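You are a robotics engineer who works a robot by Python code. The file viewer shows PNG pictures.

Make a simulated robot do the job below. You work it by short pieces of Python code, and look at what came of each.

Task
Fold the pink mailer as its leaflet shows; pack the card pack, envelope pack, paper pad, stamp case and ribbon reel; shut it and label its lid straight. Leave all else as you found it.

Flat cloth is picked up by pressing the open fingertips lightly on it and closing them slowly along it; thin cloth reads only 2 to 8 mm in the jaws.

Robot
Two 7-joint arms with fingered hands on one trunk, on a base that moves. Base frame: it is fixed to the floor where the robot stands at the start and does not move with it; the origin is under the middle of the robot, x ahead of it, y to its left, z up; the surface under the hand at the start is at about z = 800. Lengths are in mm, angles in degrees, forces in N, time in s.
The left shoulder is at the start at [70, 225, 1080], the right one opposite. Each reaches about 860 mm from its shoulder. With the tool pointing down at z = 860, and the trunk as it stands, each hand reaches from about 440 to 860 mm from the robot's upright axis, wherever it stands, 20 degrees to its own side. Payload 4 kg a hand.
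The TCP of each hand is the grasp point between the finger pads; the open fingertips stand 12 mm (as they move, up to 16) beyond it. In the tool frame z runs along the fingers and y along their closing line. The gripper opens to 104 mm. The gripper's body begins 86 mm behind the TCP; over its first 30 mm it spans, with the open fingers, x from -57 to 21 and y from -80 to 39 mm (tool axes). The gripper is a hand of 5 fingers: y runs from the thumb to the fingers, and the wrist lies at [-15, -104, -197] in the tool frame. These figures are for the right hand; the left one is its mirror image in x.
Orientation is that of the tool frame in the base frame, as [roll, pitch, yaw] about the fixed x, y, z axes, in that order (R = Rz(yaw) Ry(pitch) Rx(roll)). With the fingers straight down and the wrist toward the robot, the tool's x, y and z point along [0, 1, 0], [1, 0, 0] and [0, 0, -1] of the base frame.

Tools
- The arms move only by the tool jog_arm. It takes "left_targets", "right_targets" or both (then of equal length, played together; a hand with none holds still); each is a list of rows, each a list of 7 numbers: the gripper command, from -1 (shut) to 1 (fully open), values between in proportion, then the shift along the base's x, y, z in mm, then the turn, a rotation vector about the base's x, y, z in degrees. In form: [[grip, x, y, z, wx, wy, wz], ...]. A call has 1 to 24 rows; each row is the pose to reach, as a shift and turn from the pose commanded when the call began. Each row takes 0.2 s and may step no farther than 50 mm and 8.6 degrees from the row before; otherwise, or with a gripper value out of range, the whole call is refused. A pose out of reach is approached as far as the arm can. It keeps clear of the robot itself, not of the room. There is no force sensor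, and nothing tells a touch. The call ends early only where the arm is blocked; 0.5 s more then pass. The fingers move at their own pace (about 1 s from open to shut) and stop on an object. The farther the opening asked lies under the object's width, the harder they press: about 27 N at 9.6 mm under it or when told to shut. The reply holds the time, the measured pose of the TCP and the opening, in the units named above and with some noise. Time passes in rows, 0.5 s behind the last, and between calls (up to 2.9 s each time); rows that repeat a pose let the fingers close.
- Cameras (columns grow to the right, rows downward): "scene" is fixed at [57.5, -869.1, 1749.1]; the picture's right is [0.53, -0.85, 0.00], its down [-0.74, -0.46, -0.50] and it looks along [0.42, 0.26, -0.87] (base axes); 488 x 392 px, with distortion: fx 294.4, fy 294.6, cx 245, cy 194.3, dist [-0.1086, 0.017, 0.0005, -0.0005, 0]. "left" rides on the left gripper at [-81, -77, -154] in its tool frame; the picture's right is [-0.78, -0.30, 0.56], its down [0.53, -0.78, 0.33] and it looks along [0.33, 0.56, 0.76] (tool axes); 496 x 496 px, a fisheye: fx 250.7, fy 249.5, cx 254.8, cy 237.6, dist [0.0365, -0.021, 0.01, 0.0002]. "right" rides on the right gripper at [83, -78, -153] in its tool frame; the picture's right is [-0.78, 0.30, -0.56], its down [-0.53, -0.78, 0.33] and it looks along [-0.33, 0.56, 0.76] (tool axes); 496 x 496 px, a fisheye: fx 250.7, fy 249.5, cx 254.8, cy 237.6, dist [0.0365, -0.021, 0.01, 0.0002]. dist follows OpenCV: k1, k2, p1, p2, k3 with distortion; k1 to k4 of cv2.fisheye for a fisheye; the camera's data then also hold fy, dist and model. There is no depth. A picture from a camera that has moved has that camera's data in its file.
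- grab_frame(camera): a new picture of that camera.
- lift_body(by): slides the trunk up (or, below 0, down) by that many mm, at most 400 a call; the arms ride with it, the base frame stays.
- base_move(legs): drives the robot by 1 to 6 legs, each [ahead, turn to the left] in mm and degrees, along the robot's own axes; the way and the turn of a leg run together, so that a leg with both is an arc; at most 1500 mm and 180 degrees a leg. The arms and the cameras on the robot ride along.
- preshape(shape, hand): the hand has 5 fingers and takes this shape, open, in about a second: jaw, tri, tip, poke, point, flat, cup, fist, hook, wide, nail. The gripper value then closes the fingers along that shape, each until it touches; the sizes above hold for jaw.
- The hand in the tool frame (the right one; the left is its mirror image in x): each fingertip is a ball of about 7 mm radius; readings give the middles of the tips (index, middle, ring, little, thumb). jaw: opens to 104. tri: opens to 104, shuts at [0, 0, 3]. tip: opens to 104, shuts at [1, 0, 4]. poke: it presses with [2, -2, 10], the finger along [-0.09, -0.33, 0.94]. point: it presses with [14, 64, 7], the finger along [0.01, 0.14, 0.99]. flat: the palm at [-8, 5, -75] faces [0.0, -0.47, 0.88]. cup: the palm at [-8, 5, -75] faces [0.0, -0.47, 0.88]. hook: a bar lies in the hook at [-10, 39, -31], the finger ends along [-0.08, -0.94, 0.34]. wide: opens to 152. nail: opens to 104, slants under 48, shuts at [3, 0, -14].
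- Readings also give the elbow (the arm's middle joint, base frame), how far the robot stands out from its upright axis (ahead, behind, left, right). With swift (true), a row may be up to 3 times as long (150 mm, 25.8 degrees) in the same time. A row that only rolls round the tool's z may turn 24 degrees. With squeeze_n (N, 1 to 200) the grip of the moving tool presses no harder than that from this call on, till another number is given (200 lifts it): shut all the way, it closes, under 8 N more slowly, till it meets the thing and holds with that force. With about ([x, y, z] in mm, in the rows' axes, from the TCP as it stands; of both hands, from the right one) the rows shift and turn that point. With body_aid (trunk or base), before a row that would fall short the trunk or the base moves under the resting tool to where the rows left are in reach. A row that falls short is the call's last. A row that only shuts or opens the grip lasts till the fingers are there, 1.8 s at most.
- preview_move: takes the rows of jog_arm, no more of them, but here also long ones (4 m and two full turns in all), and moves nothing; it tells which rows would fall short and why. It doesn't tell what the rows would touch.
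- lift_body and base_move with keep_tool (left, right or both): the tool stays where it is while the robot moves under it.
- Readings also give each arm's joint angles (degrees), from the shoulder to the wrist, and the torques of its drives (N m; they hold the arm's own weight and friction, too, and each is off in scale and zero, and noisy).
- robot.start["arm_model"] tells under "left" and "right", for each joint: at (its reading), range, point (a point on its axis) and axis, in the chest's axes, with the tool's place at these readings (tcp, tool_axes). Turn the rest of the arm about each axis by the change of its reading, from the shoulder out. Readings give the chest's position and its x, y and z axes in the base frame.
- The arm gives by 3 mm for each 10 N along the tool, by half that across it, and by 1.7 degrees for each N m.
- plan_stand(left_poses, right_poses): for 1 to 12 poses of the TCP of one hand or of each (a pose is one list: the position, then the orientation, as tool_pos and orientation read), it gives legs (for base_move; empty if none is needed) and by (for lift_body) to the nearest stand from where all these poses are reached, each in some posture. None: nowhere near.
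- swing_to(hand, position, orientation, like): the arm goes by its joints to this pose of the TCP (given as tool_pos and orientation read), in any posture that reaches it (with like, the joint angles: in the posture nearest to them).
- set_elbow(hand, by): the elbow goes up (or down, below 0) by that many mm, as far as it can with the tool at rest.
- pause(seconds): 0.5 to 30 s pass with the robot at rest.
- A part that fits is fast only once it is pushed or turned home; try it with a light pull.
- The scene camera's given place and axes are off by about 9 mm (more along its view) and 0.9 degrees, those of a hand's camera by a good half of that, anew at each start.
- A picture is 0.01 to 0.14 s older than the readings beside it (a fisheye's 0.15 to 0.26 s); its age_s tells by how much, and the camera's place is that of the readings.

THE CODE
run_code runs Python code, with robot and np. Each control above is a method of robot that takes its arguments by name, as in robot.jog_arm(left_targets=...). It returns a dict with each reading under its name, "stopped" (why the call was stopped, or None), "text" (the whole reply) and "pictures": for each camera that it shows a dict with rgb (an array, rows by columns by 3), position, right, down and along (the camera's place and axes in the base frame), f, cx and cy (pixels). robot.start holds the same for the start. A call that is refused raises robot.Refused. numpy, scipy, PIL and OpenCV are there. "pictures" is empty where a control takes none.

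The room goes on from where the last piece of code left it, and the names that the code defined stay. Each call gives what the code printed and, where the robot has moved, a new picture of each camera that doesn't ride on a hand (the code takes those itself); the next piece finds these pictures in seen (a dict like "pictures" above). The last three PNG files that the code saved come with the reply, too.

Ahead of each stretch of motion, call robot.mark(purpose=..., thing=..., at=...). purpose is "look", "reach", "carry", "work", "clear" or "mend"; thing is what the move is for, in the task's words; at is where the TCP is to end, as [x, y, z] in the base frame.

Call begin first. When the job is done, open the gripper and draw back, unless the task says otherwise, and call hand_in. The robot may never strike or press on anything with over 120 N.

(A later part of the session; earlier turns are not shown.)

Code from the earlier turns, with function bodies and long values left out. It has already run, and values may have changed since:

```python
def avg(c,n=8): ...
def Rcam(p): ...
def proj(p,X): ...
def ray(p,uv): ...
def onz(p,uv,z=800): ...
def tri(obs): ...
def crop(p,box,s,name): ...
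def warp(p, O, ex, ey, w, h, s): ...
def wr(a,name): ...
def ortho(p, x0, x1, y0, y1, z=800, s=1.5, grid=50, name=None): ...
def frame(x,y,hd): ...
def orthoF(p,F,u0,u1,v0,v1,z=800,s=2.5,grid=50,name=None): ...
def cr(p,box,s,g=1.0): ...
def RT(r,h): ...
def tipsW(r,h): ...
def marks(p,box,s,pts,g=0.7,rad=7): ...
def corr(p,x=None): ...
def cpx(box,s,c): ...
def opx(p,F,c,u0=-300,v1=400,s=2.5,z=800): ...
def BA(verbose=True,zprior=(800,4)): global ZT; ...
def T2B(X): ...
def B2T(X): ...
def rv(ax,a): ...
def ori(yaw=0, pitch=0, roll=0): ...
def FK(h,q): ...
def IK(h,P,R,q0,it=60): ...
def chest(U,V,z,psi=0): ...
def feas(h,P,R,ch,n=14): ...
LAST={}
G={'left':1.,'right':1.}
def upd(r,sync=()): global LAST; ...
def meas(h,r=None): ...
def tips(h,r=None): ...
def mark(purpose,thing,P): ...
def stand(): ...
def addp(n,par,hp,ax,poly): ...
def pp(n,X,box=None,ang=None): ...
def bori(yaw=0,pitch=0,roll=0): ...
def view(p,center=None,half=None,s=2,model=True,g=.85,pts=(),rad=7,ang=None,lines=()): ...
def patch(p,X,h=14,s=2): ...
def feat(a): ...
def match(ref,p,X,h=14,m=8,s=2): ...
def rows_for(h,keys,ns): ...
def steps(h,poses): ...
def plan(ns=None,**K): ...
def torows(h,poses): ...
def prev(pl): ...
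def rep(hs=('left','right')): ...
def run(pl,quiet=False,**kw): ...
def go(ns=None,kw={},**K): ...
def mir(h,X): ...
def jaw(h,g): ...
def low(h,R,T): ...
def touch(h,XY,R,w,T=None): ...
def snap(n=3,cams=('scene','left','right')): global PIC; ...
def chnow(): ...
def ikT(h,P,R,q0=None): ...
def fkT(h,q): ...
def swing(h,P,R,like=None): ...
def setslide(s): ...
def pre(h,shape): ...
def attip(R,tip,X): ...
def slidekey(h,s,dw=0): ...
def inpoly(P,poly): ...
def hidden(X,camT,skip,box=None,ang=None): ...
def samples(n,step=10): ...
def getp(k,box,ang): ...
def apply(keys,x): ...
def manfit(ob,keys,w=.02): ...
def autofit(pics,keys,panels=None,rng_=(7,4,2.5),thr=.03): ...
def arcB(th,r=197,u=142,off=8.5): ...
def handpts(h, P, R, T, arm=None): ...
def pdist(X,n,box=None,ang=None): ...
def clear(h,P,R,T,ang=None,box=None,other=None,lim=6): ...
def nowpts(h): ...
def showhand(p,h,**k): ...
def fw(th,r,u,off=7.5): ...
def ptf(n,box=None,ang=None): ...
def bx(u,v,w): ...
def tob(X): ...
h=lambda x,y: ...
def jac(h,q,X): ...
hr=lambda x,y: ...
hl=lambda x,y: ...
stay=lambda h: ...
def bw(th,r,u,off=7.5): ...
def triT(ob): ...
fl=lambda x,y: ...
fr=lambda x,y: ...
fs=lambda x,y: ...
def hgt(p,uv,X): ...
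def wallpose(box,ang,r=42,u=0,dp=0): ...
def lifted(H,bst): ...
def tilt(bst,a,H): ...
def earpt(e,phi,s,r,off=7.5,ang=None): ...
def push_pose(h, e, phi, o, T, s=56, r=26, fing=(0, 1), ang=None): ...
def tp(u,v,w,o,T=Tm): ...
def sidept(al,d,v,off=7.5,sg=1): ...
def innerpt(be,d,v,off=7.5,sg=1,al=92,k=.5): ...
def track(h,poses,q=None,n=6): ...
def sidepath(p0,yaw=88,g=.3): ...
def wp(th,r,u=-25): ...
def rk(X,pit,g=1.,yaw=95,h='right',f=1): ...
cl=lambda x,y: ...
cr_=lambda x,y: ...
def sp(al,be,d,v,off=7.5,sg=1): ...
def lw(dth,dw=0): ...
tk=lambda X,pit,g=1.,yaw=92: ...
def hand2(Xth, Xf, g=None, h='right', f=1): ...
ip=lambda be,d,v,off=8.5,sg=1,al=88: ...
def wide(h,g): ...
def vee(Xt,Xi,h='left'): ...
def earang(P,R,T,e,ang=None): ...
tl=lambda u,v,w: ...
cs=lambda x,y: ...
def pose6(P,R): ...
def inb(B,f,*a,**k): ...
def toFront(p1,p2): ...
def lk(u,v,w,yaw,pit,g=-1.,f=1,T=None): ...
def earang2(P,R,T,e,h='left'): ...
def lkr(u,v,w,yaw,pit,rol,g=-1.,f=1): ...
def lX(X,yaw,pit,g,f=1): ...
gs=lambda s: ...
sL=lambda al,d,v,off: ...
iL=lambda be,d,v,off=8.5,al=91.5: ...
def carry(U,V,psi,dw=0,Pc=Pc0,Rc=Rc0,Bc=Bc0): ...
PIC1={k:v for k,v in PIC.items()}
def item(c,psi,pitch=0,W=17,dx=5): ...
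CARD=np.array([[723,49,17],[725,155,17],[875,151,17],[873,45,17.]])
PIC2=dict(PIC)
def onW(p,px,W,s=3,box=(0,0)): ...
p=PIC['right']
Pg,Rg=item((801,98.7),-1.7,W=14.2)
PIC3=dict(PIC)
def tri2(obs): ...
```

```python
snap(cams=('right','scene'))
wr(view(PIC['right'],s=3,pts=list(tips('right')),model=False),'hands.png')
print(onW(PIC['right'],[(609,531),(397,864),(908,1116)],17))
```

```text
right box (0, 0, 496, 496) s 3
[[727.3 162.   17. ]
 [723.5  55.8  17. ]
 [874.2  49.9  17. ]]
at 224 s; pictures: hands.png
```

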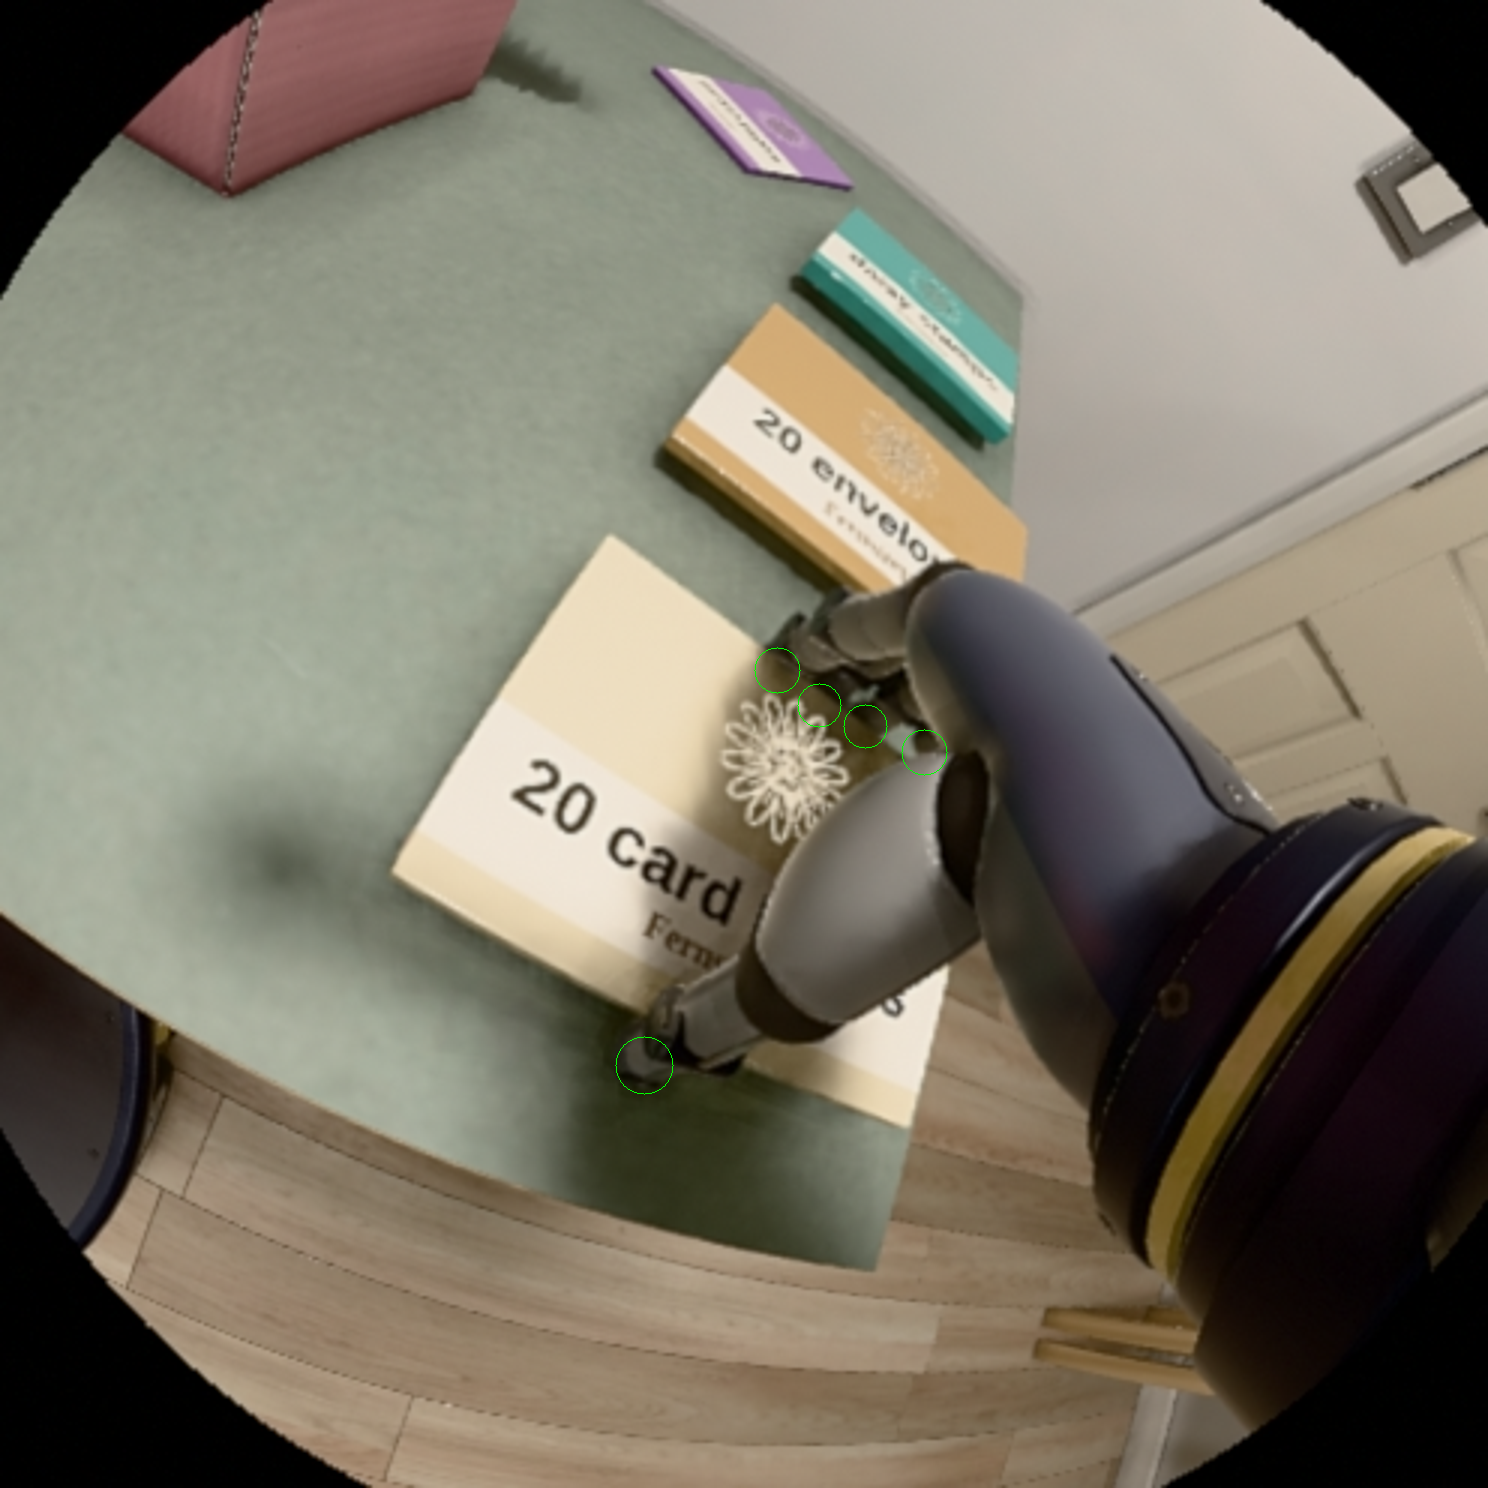

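```python
a=view(PIC['scene'],center=np.array([800,100,20.]),half=45,s=11,model=False,pts=list(CARD),rad=2)
b=view(PIC1['scene'],center=np.array([800,100,20.]),half=45,s=11,model=False,pts=list(CARD),rad=2)
wr(np.hstack([a,b]),'a.png')
a=view(PIC['right'],center=tips('right')[4],half=50,s=10,model=False,g=0.6)
b=view(PIC['right'],center=tips('right')[1],half=50,s=10,model=False,g=0.6)
wr(np.hstack([a,b]),'b.png')
```

```text
scene box (257, 238, 347, 328) s 11
scene box (257, 238, 347, 328) s 11
right box (164, 304, 264, 404) s 10
right box (222, 184, 322, 284) s 10
at 224 s; pictures: a.png, b.png
```

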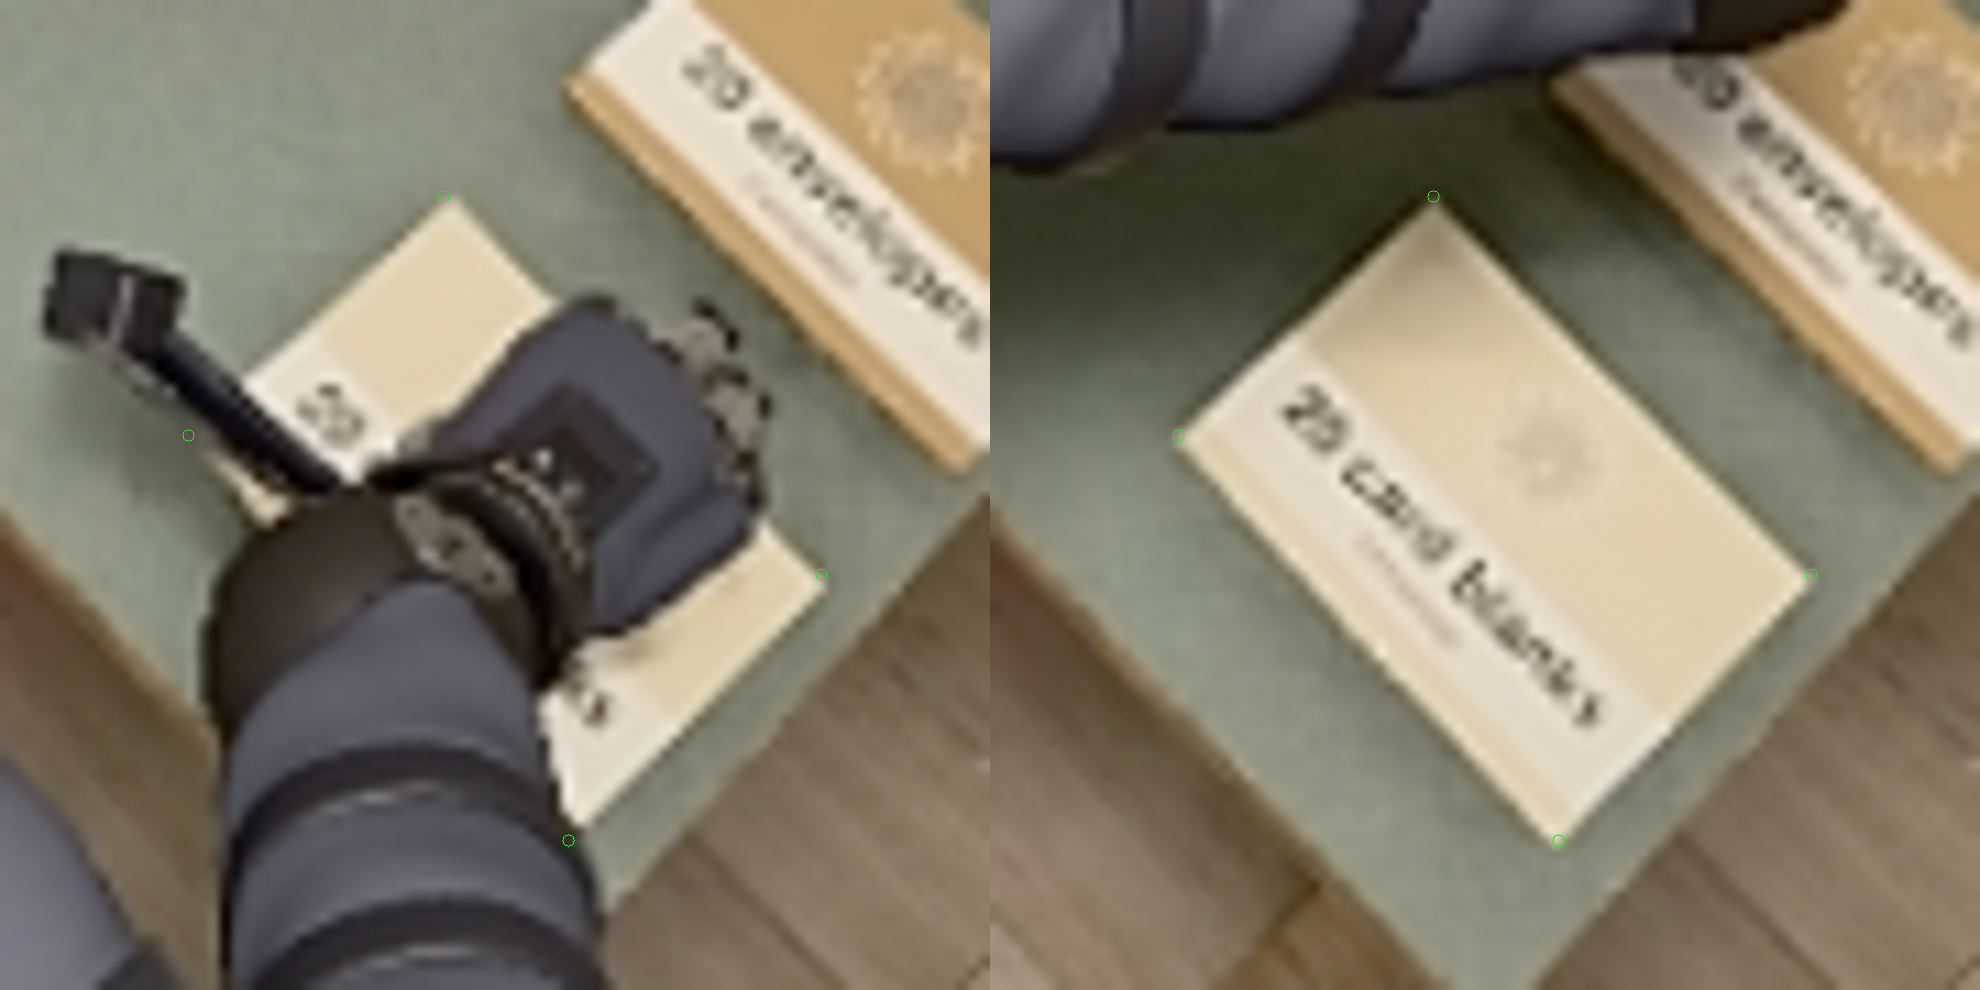

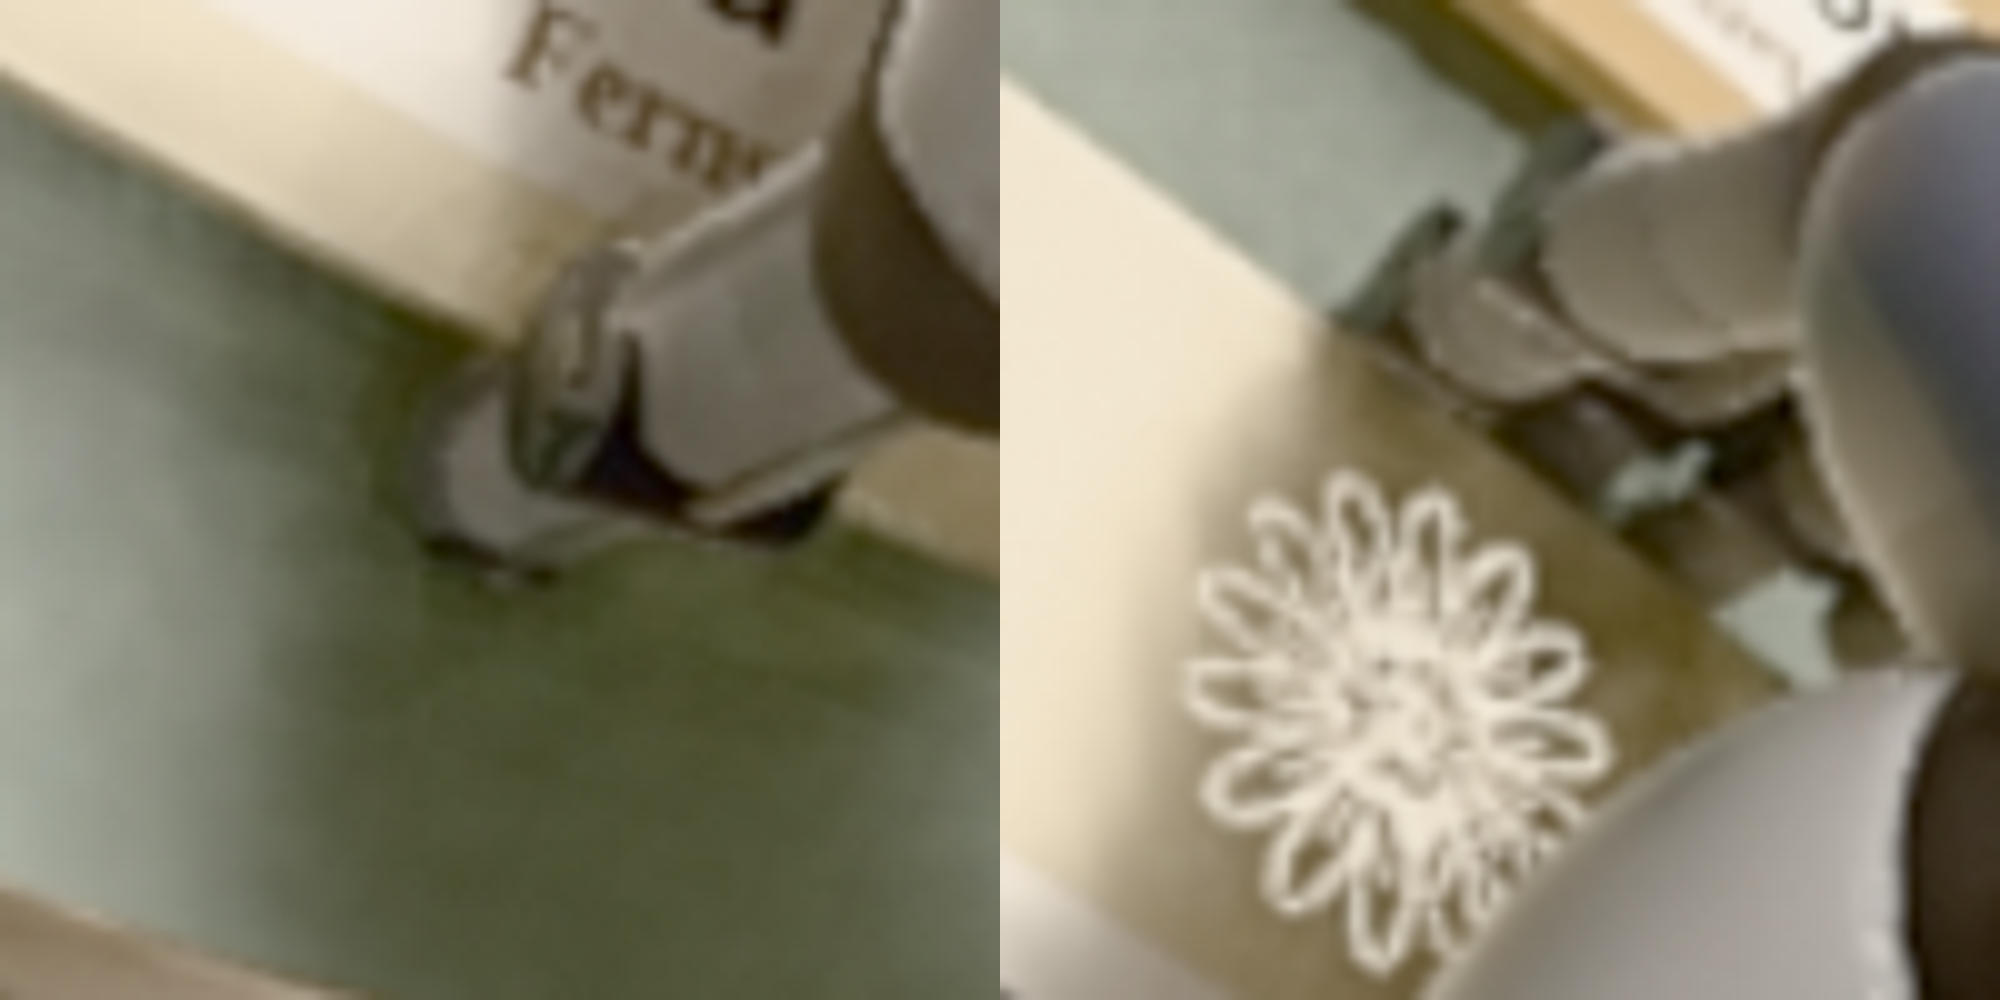

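```python
S=PIC['scene'];Rr=PIC['right']
print(triT([(S,cpx((257,238),11,(452,196))),(Rr,cpx((0,0),3,(610,534)))]))
print(triT([(S,cpx((257,238),11,(576,836))),(Rr,cpx((0,0),3,(910,1128)))]))
print(triT([(S,cpx((257,238),11,(195,432))),(Rr,cpx((0,0),3,(391,872)))]))
S1=PIC1['scene'];R2=PIC2['right']
print(triT([(S1,cpx((257,238),11,(1433-990,200))),(R2,cpx((0,0),3,(531,643)))]))
print(triT([(S1,cpx((257,238),11,(1557-990,850))),(R2,cpx((0,0),3,(779,1116)))]))
print(triT([(S1,cpx((257,238),11,(1174-990,440))),(R2,cpx((0,0),3,(365,917)))]))
```

```text
(array([727.6, 154. ,  25.4]), array([0.1, 0.1]))
(array([873.6,  46.6,  19.6]), array([0.2, 0.2]))
(array([723. ,  54. ,   9.6]), array([1.1, 1.1]))
(array([726.3, 153.2,  18.7]), array([0.5, 0.5]))
(array([874.5,  43.1,  17.7]), array([0.4, 0.4]))
(array([723.1,  47.7,  16.4]), array([0.4, 0.4]))
at 224 s; pictures: none, as the robot has not moved
```

```python
mark('carry','card pack',bx(0,-3,20))
Pu=Pg+np.array([-2,6,45.])
go([1,2],right=[(Pg+[0,0,10],Rg,G['right']),(Pu,Rg,G['right'])])
print(LAST['right_fingertips'])
snap(cams=('right','scene'))
wr(view(PIC['right'],s=3,pts=list(tips('right')),model=False),'hands.png')
wr(view(PIC['scene'],center=np.array([800,100,50.]),half=45,s=11,model=False),'a.png')
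```

```text
left P [-73.  196.5 150.4] err [ 0.7 -1.3 -1.3] [ 0.1  0.  -0.1] gap 85.6 q [-34.  57.  27. 129.  32. -64.  44.] tq [1.47, 8.9, 5.23, 5.24, -0.67, 0.82, -0.35] elb [-127. -230.  298.]
right P [793.6 106.5  59.7] err [-0.4  1.7  0.5] [-0.  -0.2 -0.2] gap 102.9 q [  66.  104. -117.  130.    4.  -29.   82.] tq [1.88, 5.69, 4.4, 2.34, -0.43, 0.12, -0.05] elb [ 929. -189.  468.]
[[6.0, 57.8, 2.9], [-11.0, 57.1, 4.4], [-27.7, 56.3, -0.8], [-42.1, 49.1, -14.2], [0.4, -60.8, 1.0]]
right box (0, 0, 496, 496) s 3
scene box (259, 236, 349, 326) s 11
at 225 s; pictures: scene, hands.png, a.png
```

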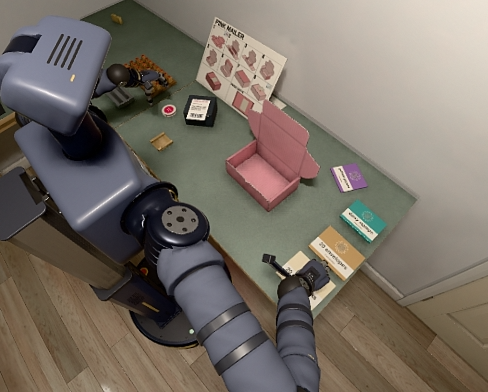

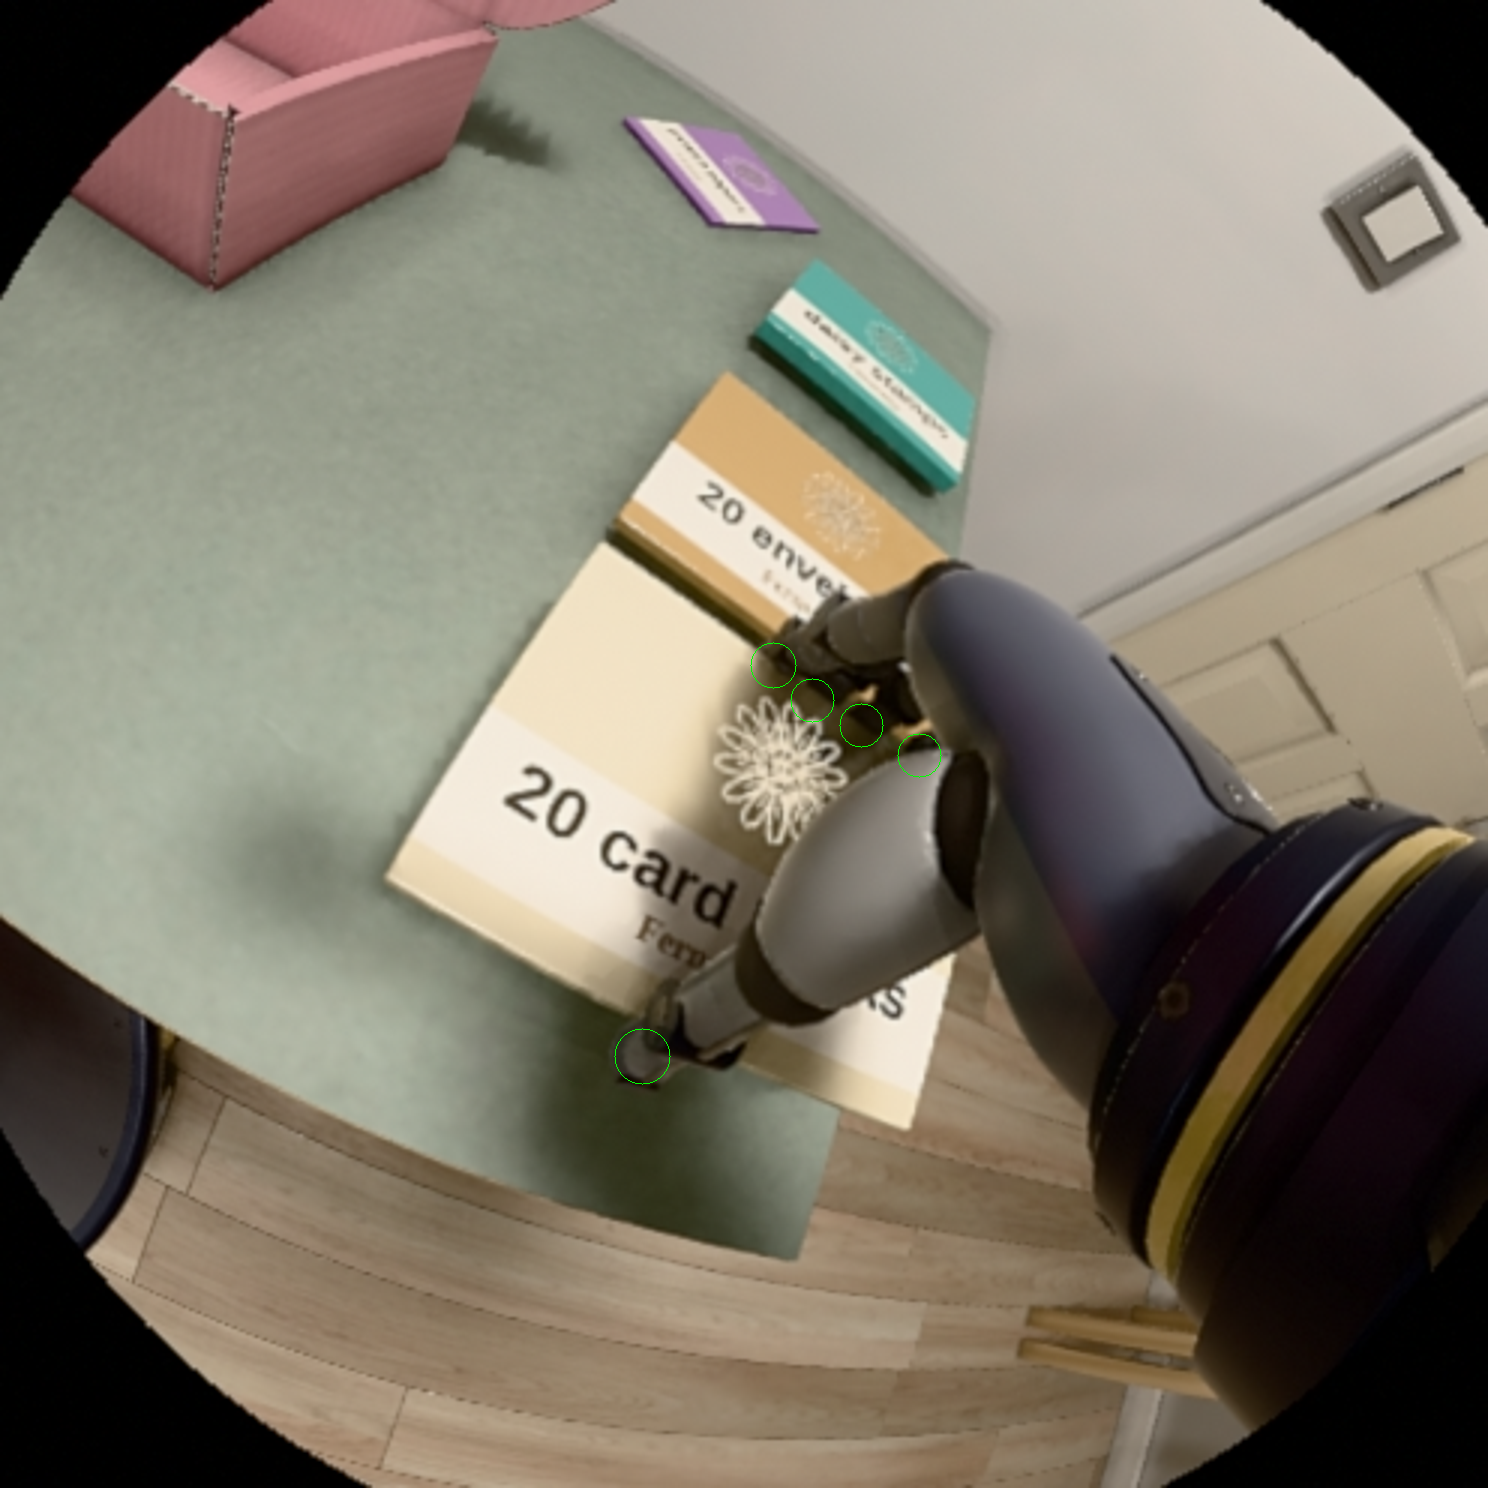

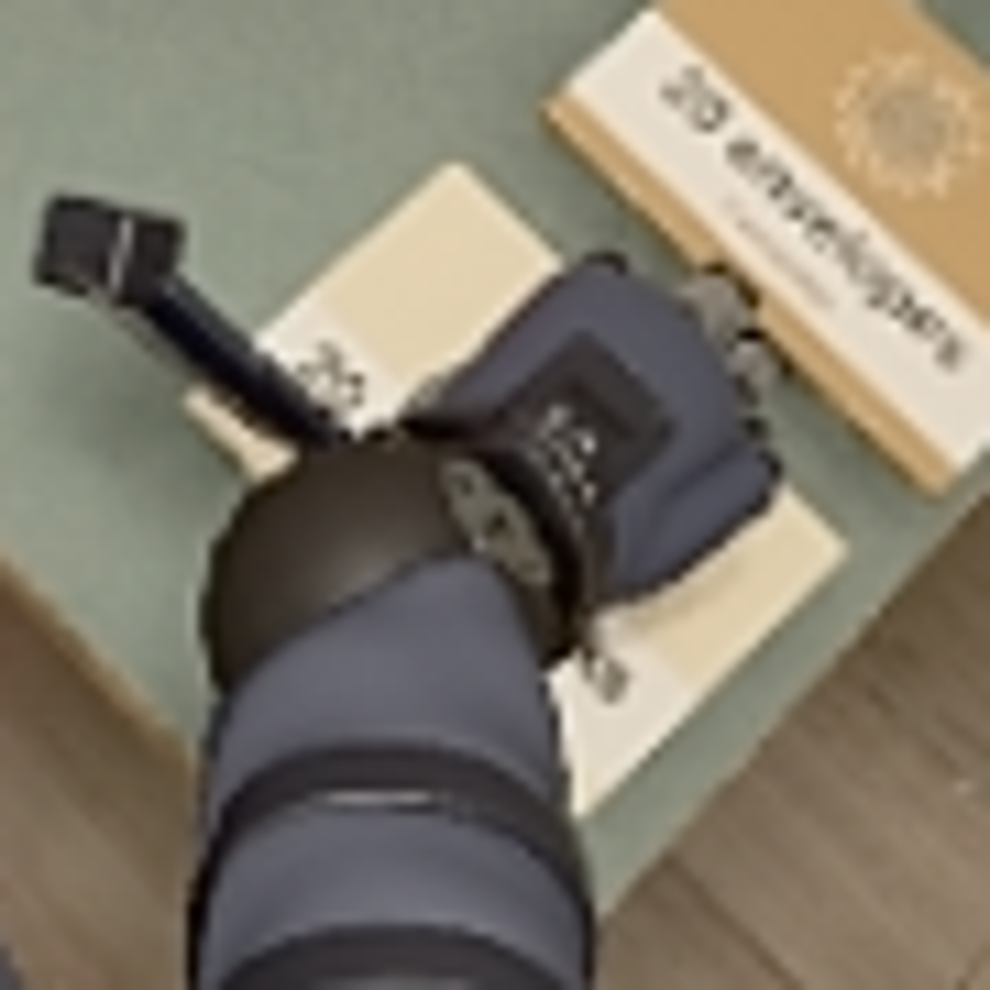

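```python
g=G['right']
Ph=bx(-5,-4,98); Rh=bori(0,1)
K=[(np.array([755,165,98.]),ori(-1.7,0,0),g),(np.array([620,232,115.]),ori(-1.6,0,0),g),(bx(50,-16,112),bori(0,1),g),(Ph,Rh,g)]
pl=plan([3,4,4,3],right=K)
Tt=np.array(LAST['right_fingertips'])
for P,R,g_ in pl['right']: print(P,clear('right',P,R,Tt,lim=12))
print(track('right',[(k[0],k[1]) for k in K]))
mark('carry','card pack',bx(-5,-2,12))
run(pl)
snap()
autofit([PIC['scene'],PIC['right']],['U','V','psi'])
wr(view(PIC['right'],s=3,pts=list(tips('right'))),'hands.png')
wr(np.hstack([view(PIC['scene'],center=bx(0,0,60),half=70,s=7),view(PIC['scene'],center=np.array([800,100,10.]),half=70,s=7)]),'a.png')
```

```text
[784.8 121.3  71. ] {}
[771.7 143.7  86.6] {}
[755. 165.  98.] {}
[730.  183.7 104.3] {}
[695.6 202.1 109.8] {}
[657.1 218.8 113.6] {}
[620. 232. 115.] {}
[583.  242.3 114.8] {}
[544.  251.1 114.2] {}
[507.7 258.7 113.2] {}
[478.8 265.  112. ] {}
[455.5 270.6 108.1] {}
[435.8 275.5 102.1] {}
[424.1 278.4  98. ] {}
[(array([  66.,   97., -105.,  132.,   23.,  -40.,   72.]), np.float64(0.0), array([ 933., -148.,  455.])), (array([  71.,   69., -100.,  132.,   27.,  -66.,   84.]), np.float64(0.0), array([901.,   2., 403.])), (array([ 70.,  40., -98., 123.,  28., -82.,  94.]), np.float64(0.0), array([795., 121., 360.])), (array([ 69.,  29., -97., 115.,  28., -84.,  95.]), np.float64(0.2), array([742., 148., 343.]))]
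left P [-73.2 197.6 150.1] err [ 0.5 -0.2 -1.6] [-0.  -0.   0.2] gap 85.6 q [-34.  57.  27. 129.  32. -63.  44.] tq [1.35, 8.81, 5.4, 5.29, -0.66, 0.84, -0.34] elb [-125. -226.  300.]
right P [422.7 279.5  98.7] err [-1.4  1.1  0.7] [ 0.2 -0.1  0.2] gap 103.2 q [ 69.  29. -96. 114.  28. -85.  95.] tq [13.77, 0.92, 6.43, 2.82, -1.05, -0.19, 0.02] elb [740. 146. 342.]
{'U': 426.2, 'V': 281.3, 'psi': -1.7} bias [ 0.  -0.1] 365 med 0.24
right box (0, 0, 496, 496) s 3
scene box (190, 100, 330, 240) s 7
scene box (232, 214, 372, 354) s 7
at 228 s; pictures: scene, hands.png, a.png
```

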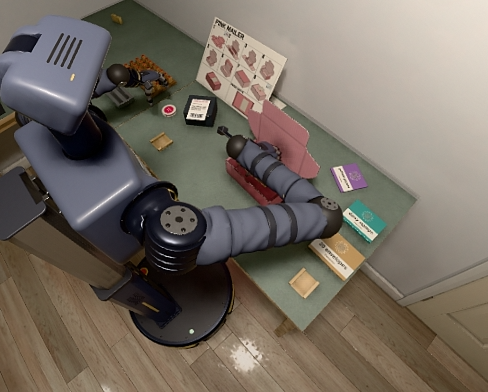

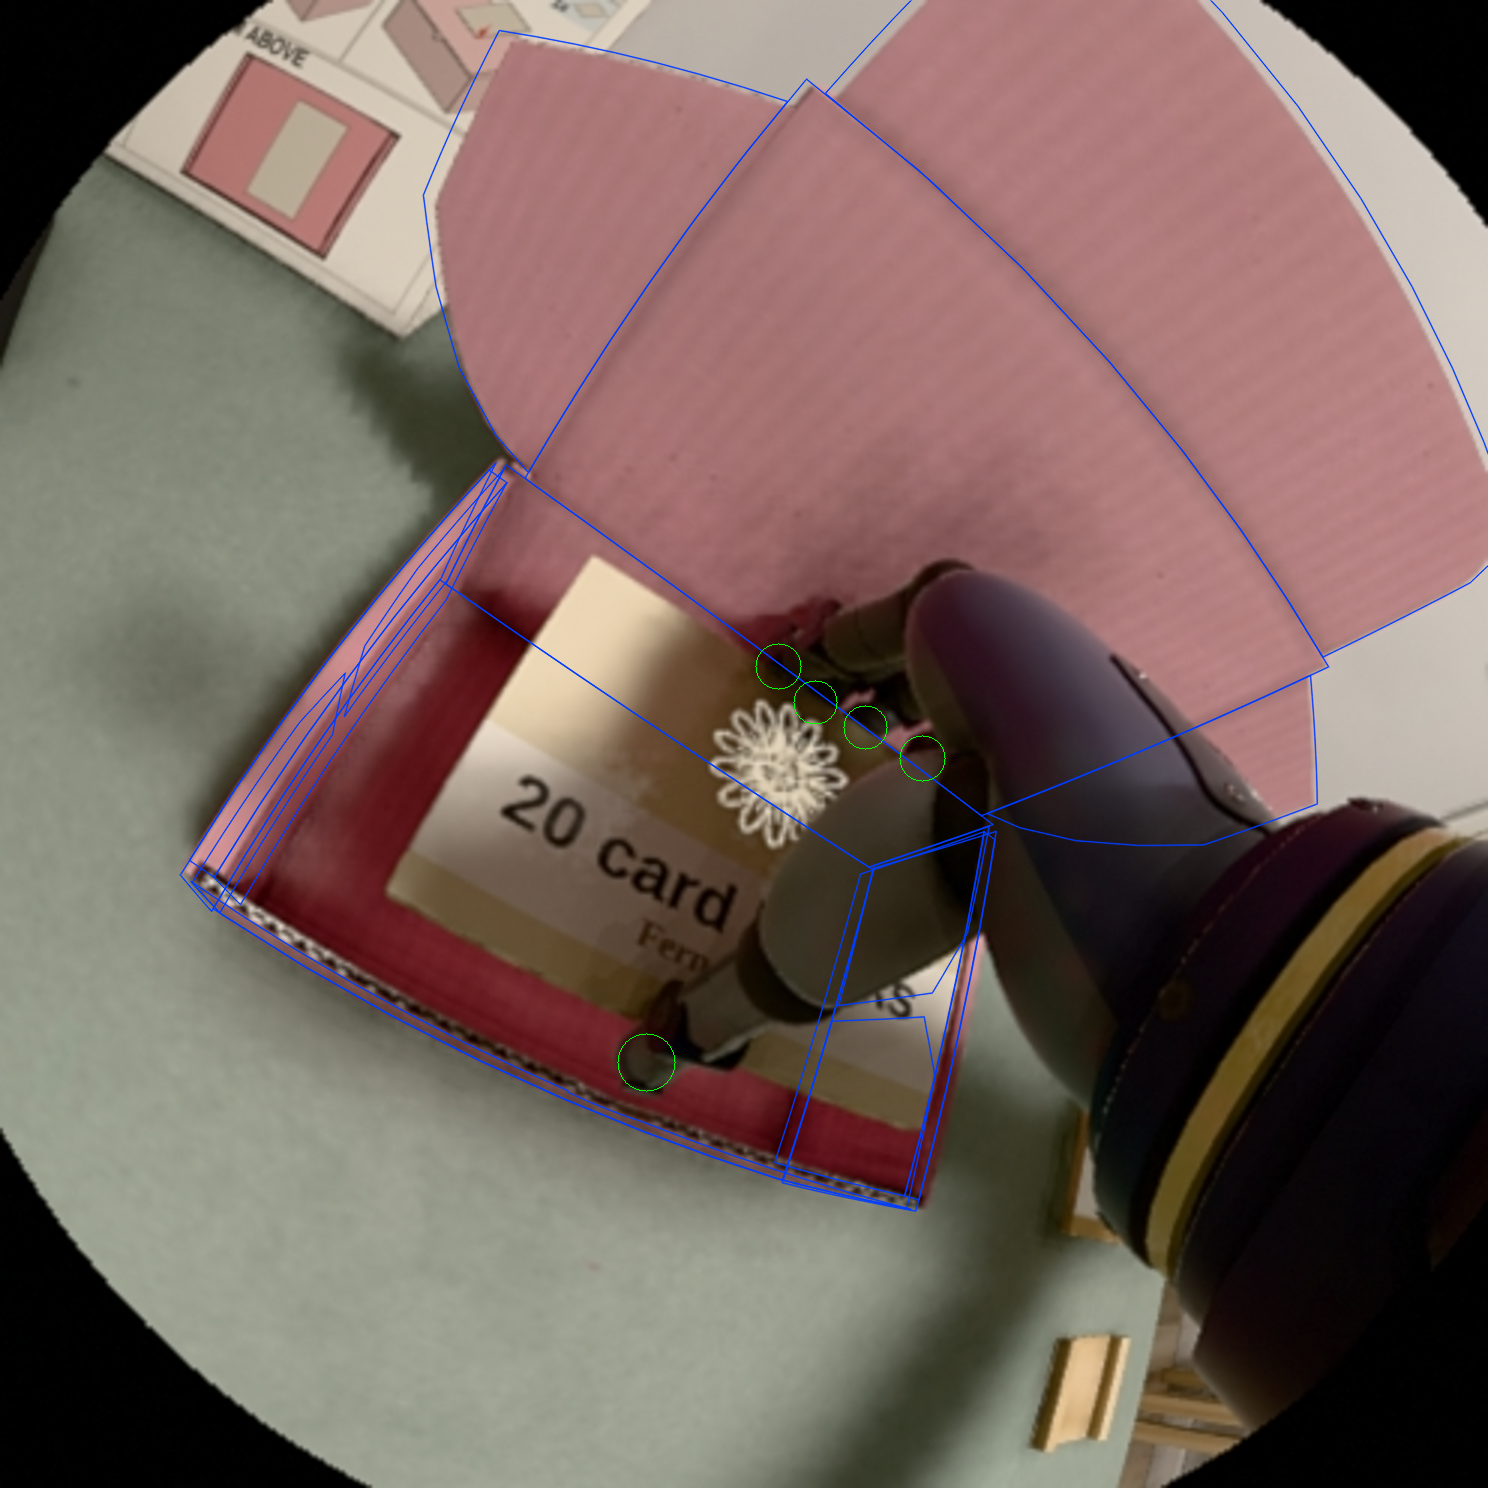

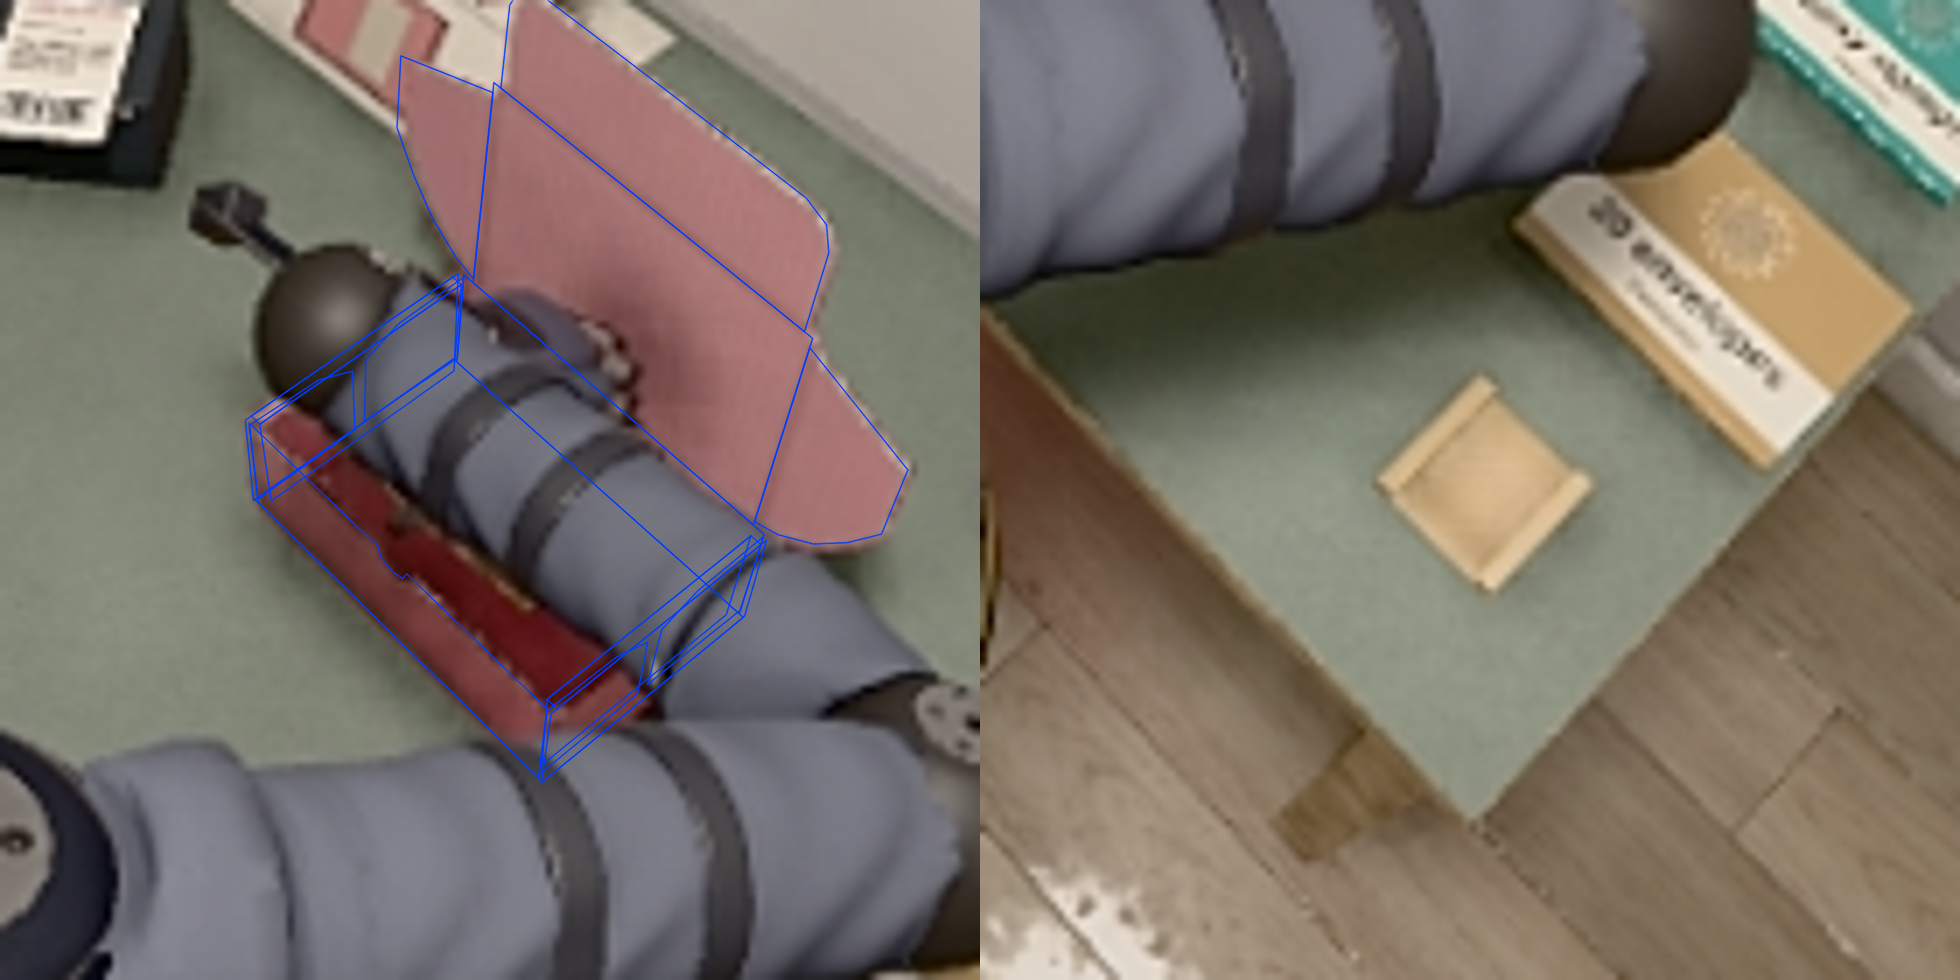

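```python
g=G['right']
Pd=bx(-3,-1.2,14.0); Rd=bori(0,1)
mark('carry','card pack',Pd)
go([2,3],right=[(bx(-3,-1.5,70),Rd,g),(Pd,Rd,g)])
print(LAST['right_fingertips'])
mark('clear','card pack',bx(0,-3,100))
go([1],right=[(Pd,Rd,gs(127))])
print(LAST['right_fingertips'])
snap(cams=('right','scene'))
wr(view(PIC['right'],s=3,pts=list(tips('right')),g=0.65),'hands.png')
```

```text
left P [-73.  197.6 150.4] err [ 0.7 -0.1 -1.3] [ 0.1  0.  -0.1] gap 85.6 q [-34.  57.  27. 129.  32. -64.  44.] tq [1.24, 9.25, 5.0, 5.19, -0.72, 0.86, -0.32] elb [-123. -228.  299.]
right P [423.6 282.2  15.1] err [0.4 2.  1.1] [ 0.2 -0.1 -0. ] gap 103.5 q [  61.   27. -101.  105.   18.  -77.   97.] tq [13.52, -0.18, 5.87, 2.71, -1.01, -0.17, 0.02] elb [730. 135. 301.]
[[5.8, 57.1, 2.7], [-11.0, 57.1, 4.4], [-26.3, 55.6, 0.1], [-42.1, 49.1, -14.2], [0.4, -60.8, 1.0]]
left P [-73.1 197.6 150.3] err [ 0.6 -0.2 -1.4] [ 0.1  0.  -0. ] gap 85.6 q [-34.  57.  27. 129.  32. -64.  44.] tq [1.12, 8.77, 5.06, 5.29, -0.7, 0.81, -0.33] elb [-123. -228.  299.]
right P [422.4 281.7  17.3] err [-0.8  1.5  3.3] [ 0.2 -0.1 -0. ] gap 115.3 q [  61.   27. -100.  105.   19.  -77.   97.] tq [11.92, 0.47, 4.14, 2.79, -0.51, -0.22, -0.03] elb [731. 134. 303.]
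[[5.2, 45.3, 5.8], [-10.2, 55.4, 4.6], [-27.6, 52.1, 0.0], [-42.9, 51.5, -17.4], [-0.5, -60.6, -1.4]]
right box (0, 0, 496, 496) s 3
at 233 s; pictures: scene, hands.png
```

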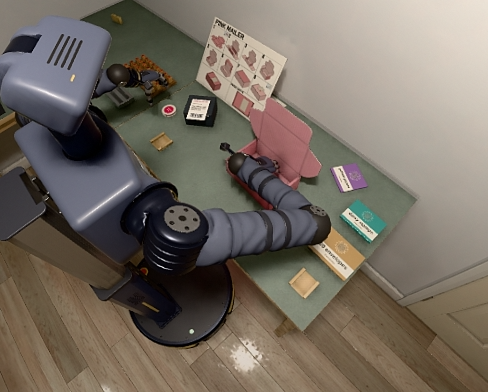

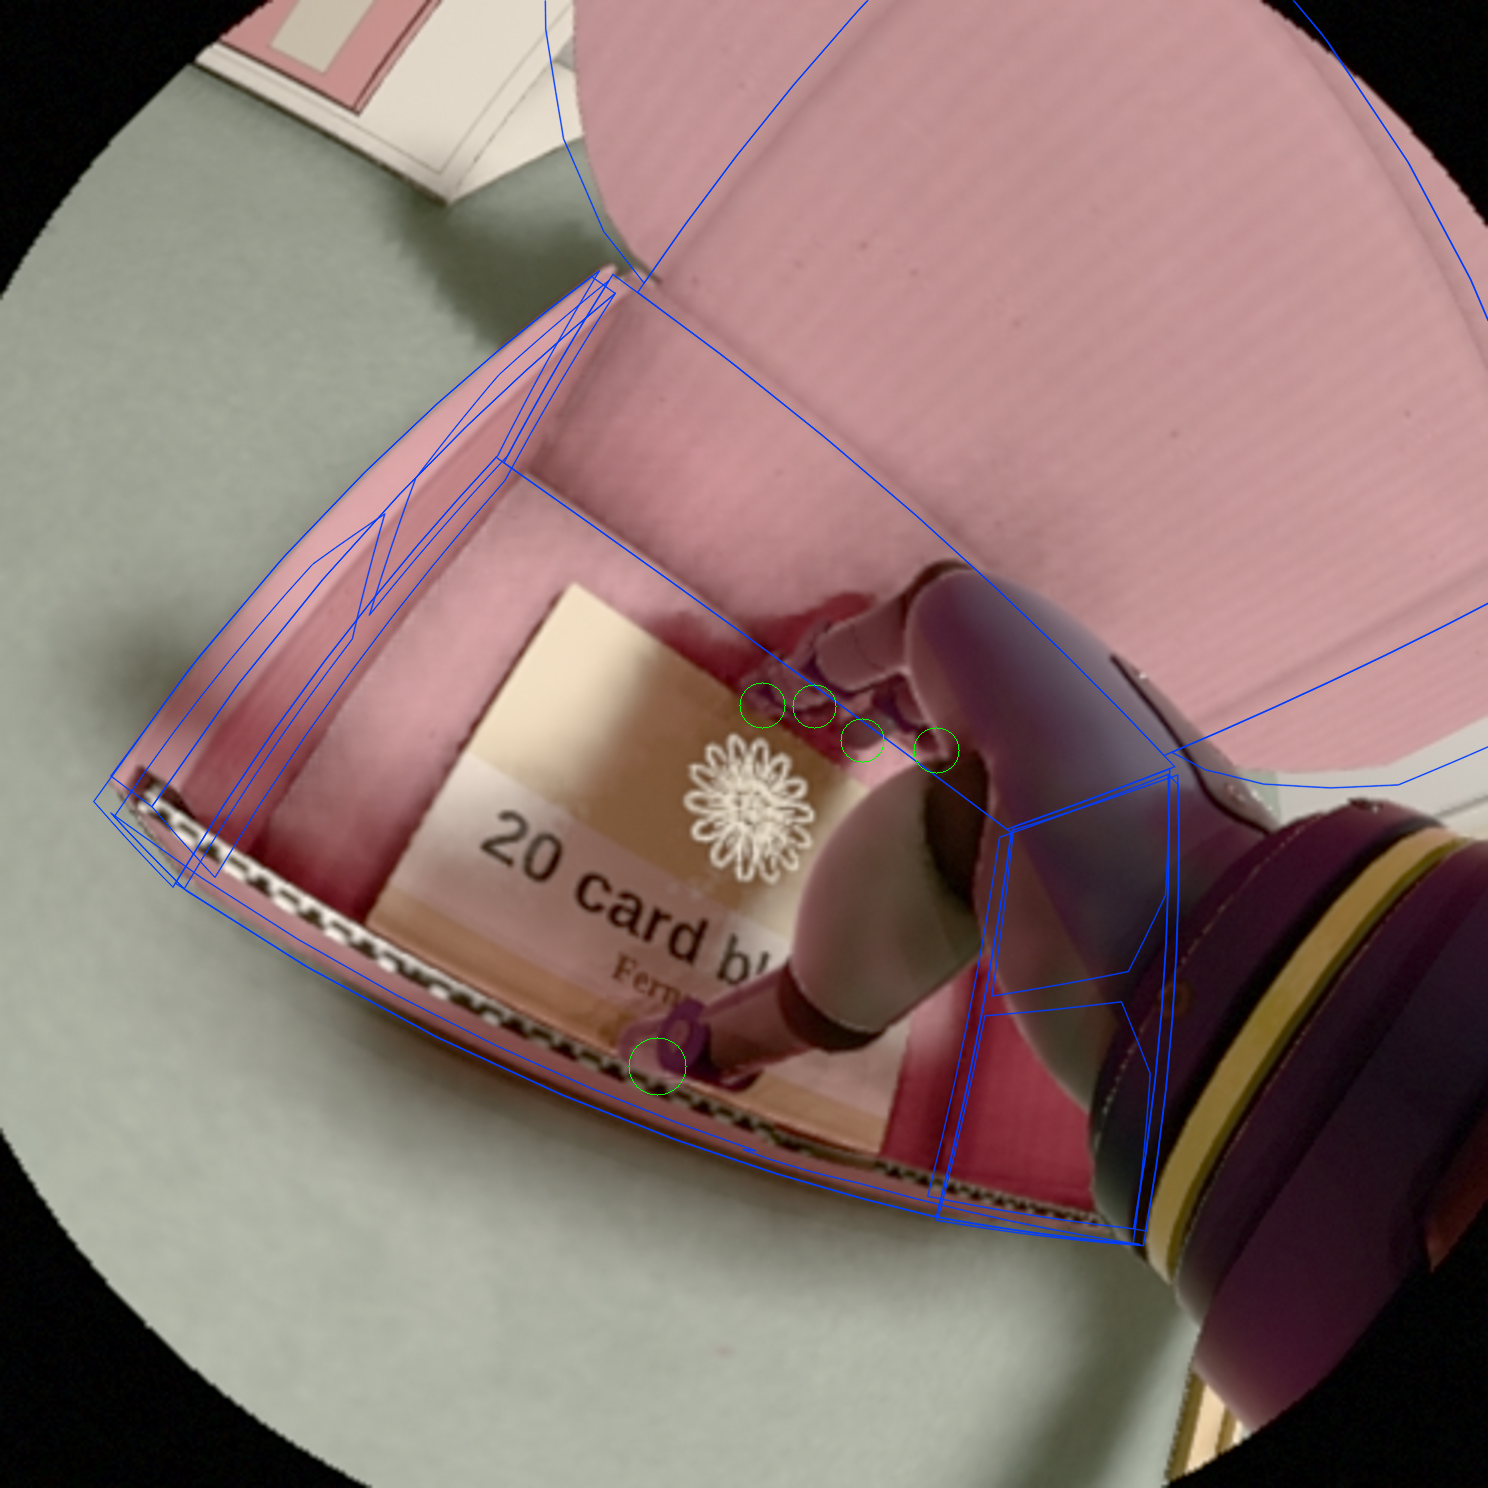

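```python
autofit([PIC['scene'],PIC['right']],['U','V','psi'])
c=onW(PIC['right'],[(573,582),(366,920),(880,1152)],10)
print([tob(x) for x in c])
print([tob(x) for x in tips('right')])
print('front wall top',[tob(x) for x in onW(PIC['right'],[(150,800),(500,1005),(1050,1210)],75)])
print('back floor',[tob(x) for x in onW(PIC['right'],[(527,470),(640,548)],3)])
print('left floor',[tob(x) for x in onW(PIC['right'],[(270,822),(400,620)],3)])
wr(view(PIC['right'],center=tips('right')[4],half=130,s=6,pts=list(tips('right')),g=0.6,model=False),'hands.png')
```

```text
{'U': 427.0, 'V': 283.9, 'psi': -1.6} bias [0.6 0.5] 333 med 0.38
[array([-74.8,  42.4,  10. ]), array([-75.6, -61.9,  10. ]), array([ 74.9, -62.5,  10. ])]
[array([-9.7, 43.1, 12.4]), array([ 5.7, 53.1, 13.9]), array([23.1, 49.7, 18.4]), array([38.4, 48.7, 35.8]), array([ -4.1, -63. ,  17.4])]
front wall top [array([-110. ,  -72.9,   75. ]), array([-56.8, -72.1,  75. ]), array([ 68.9, -73.3,  75. ])]
back floor [array([-105.8,   72.6,    3. ]), array([-63.3,  73.4,   3. ])]
left floor [array([-104.8,  -53.6,    3. ]), array([-106.7,    6.7,    3. ])]
right box (88, 225, 348, 485) s 6
at 233 s; pictures: hands.png
```

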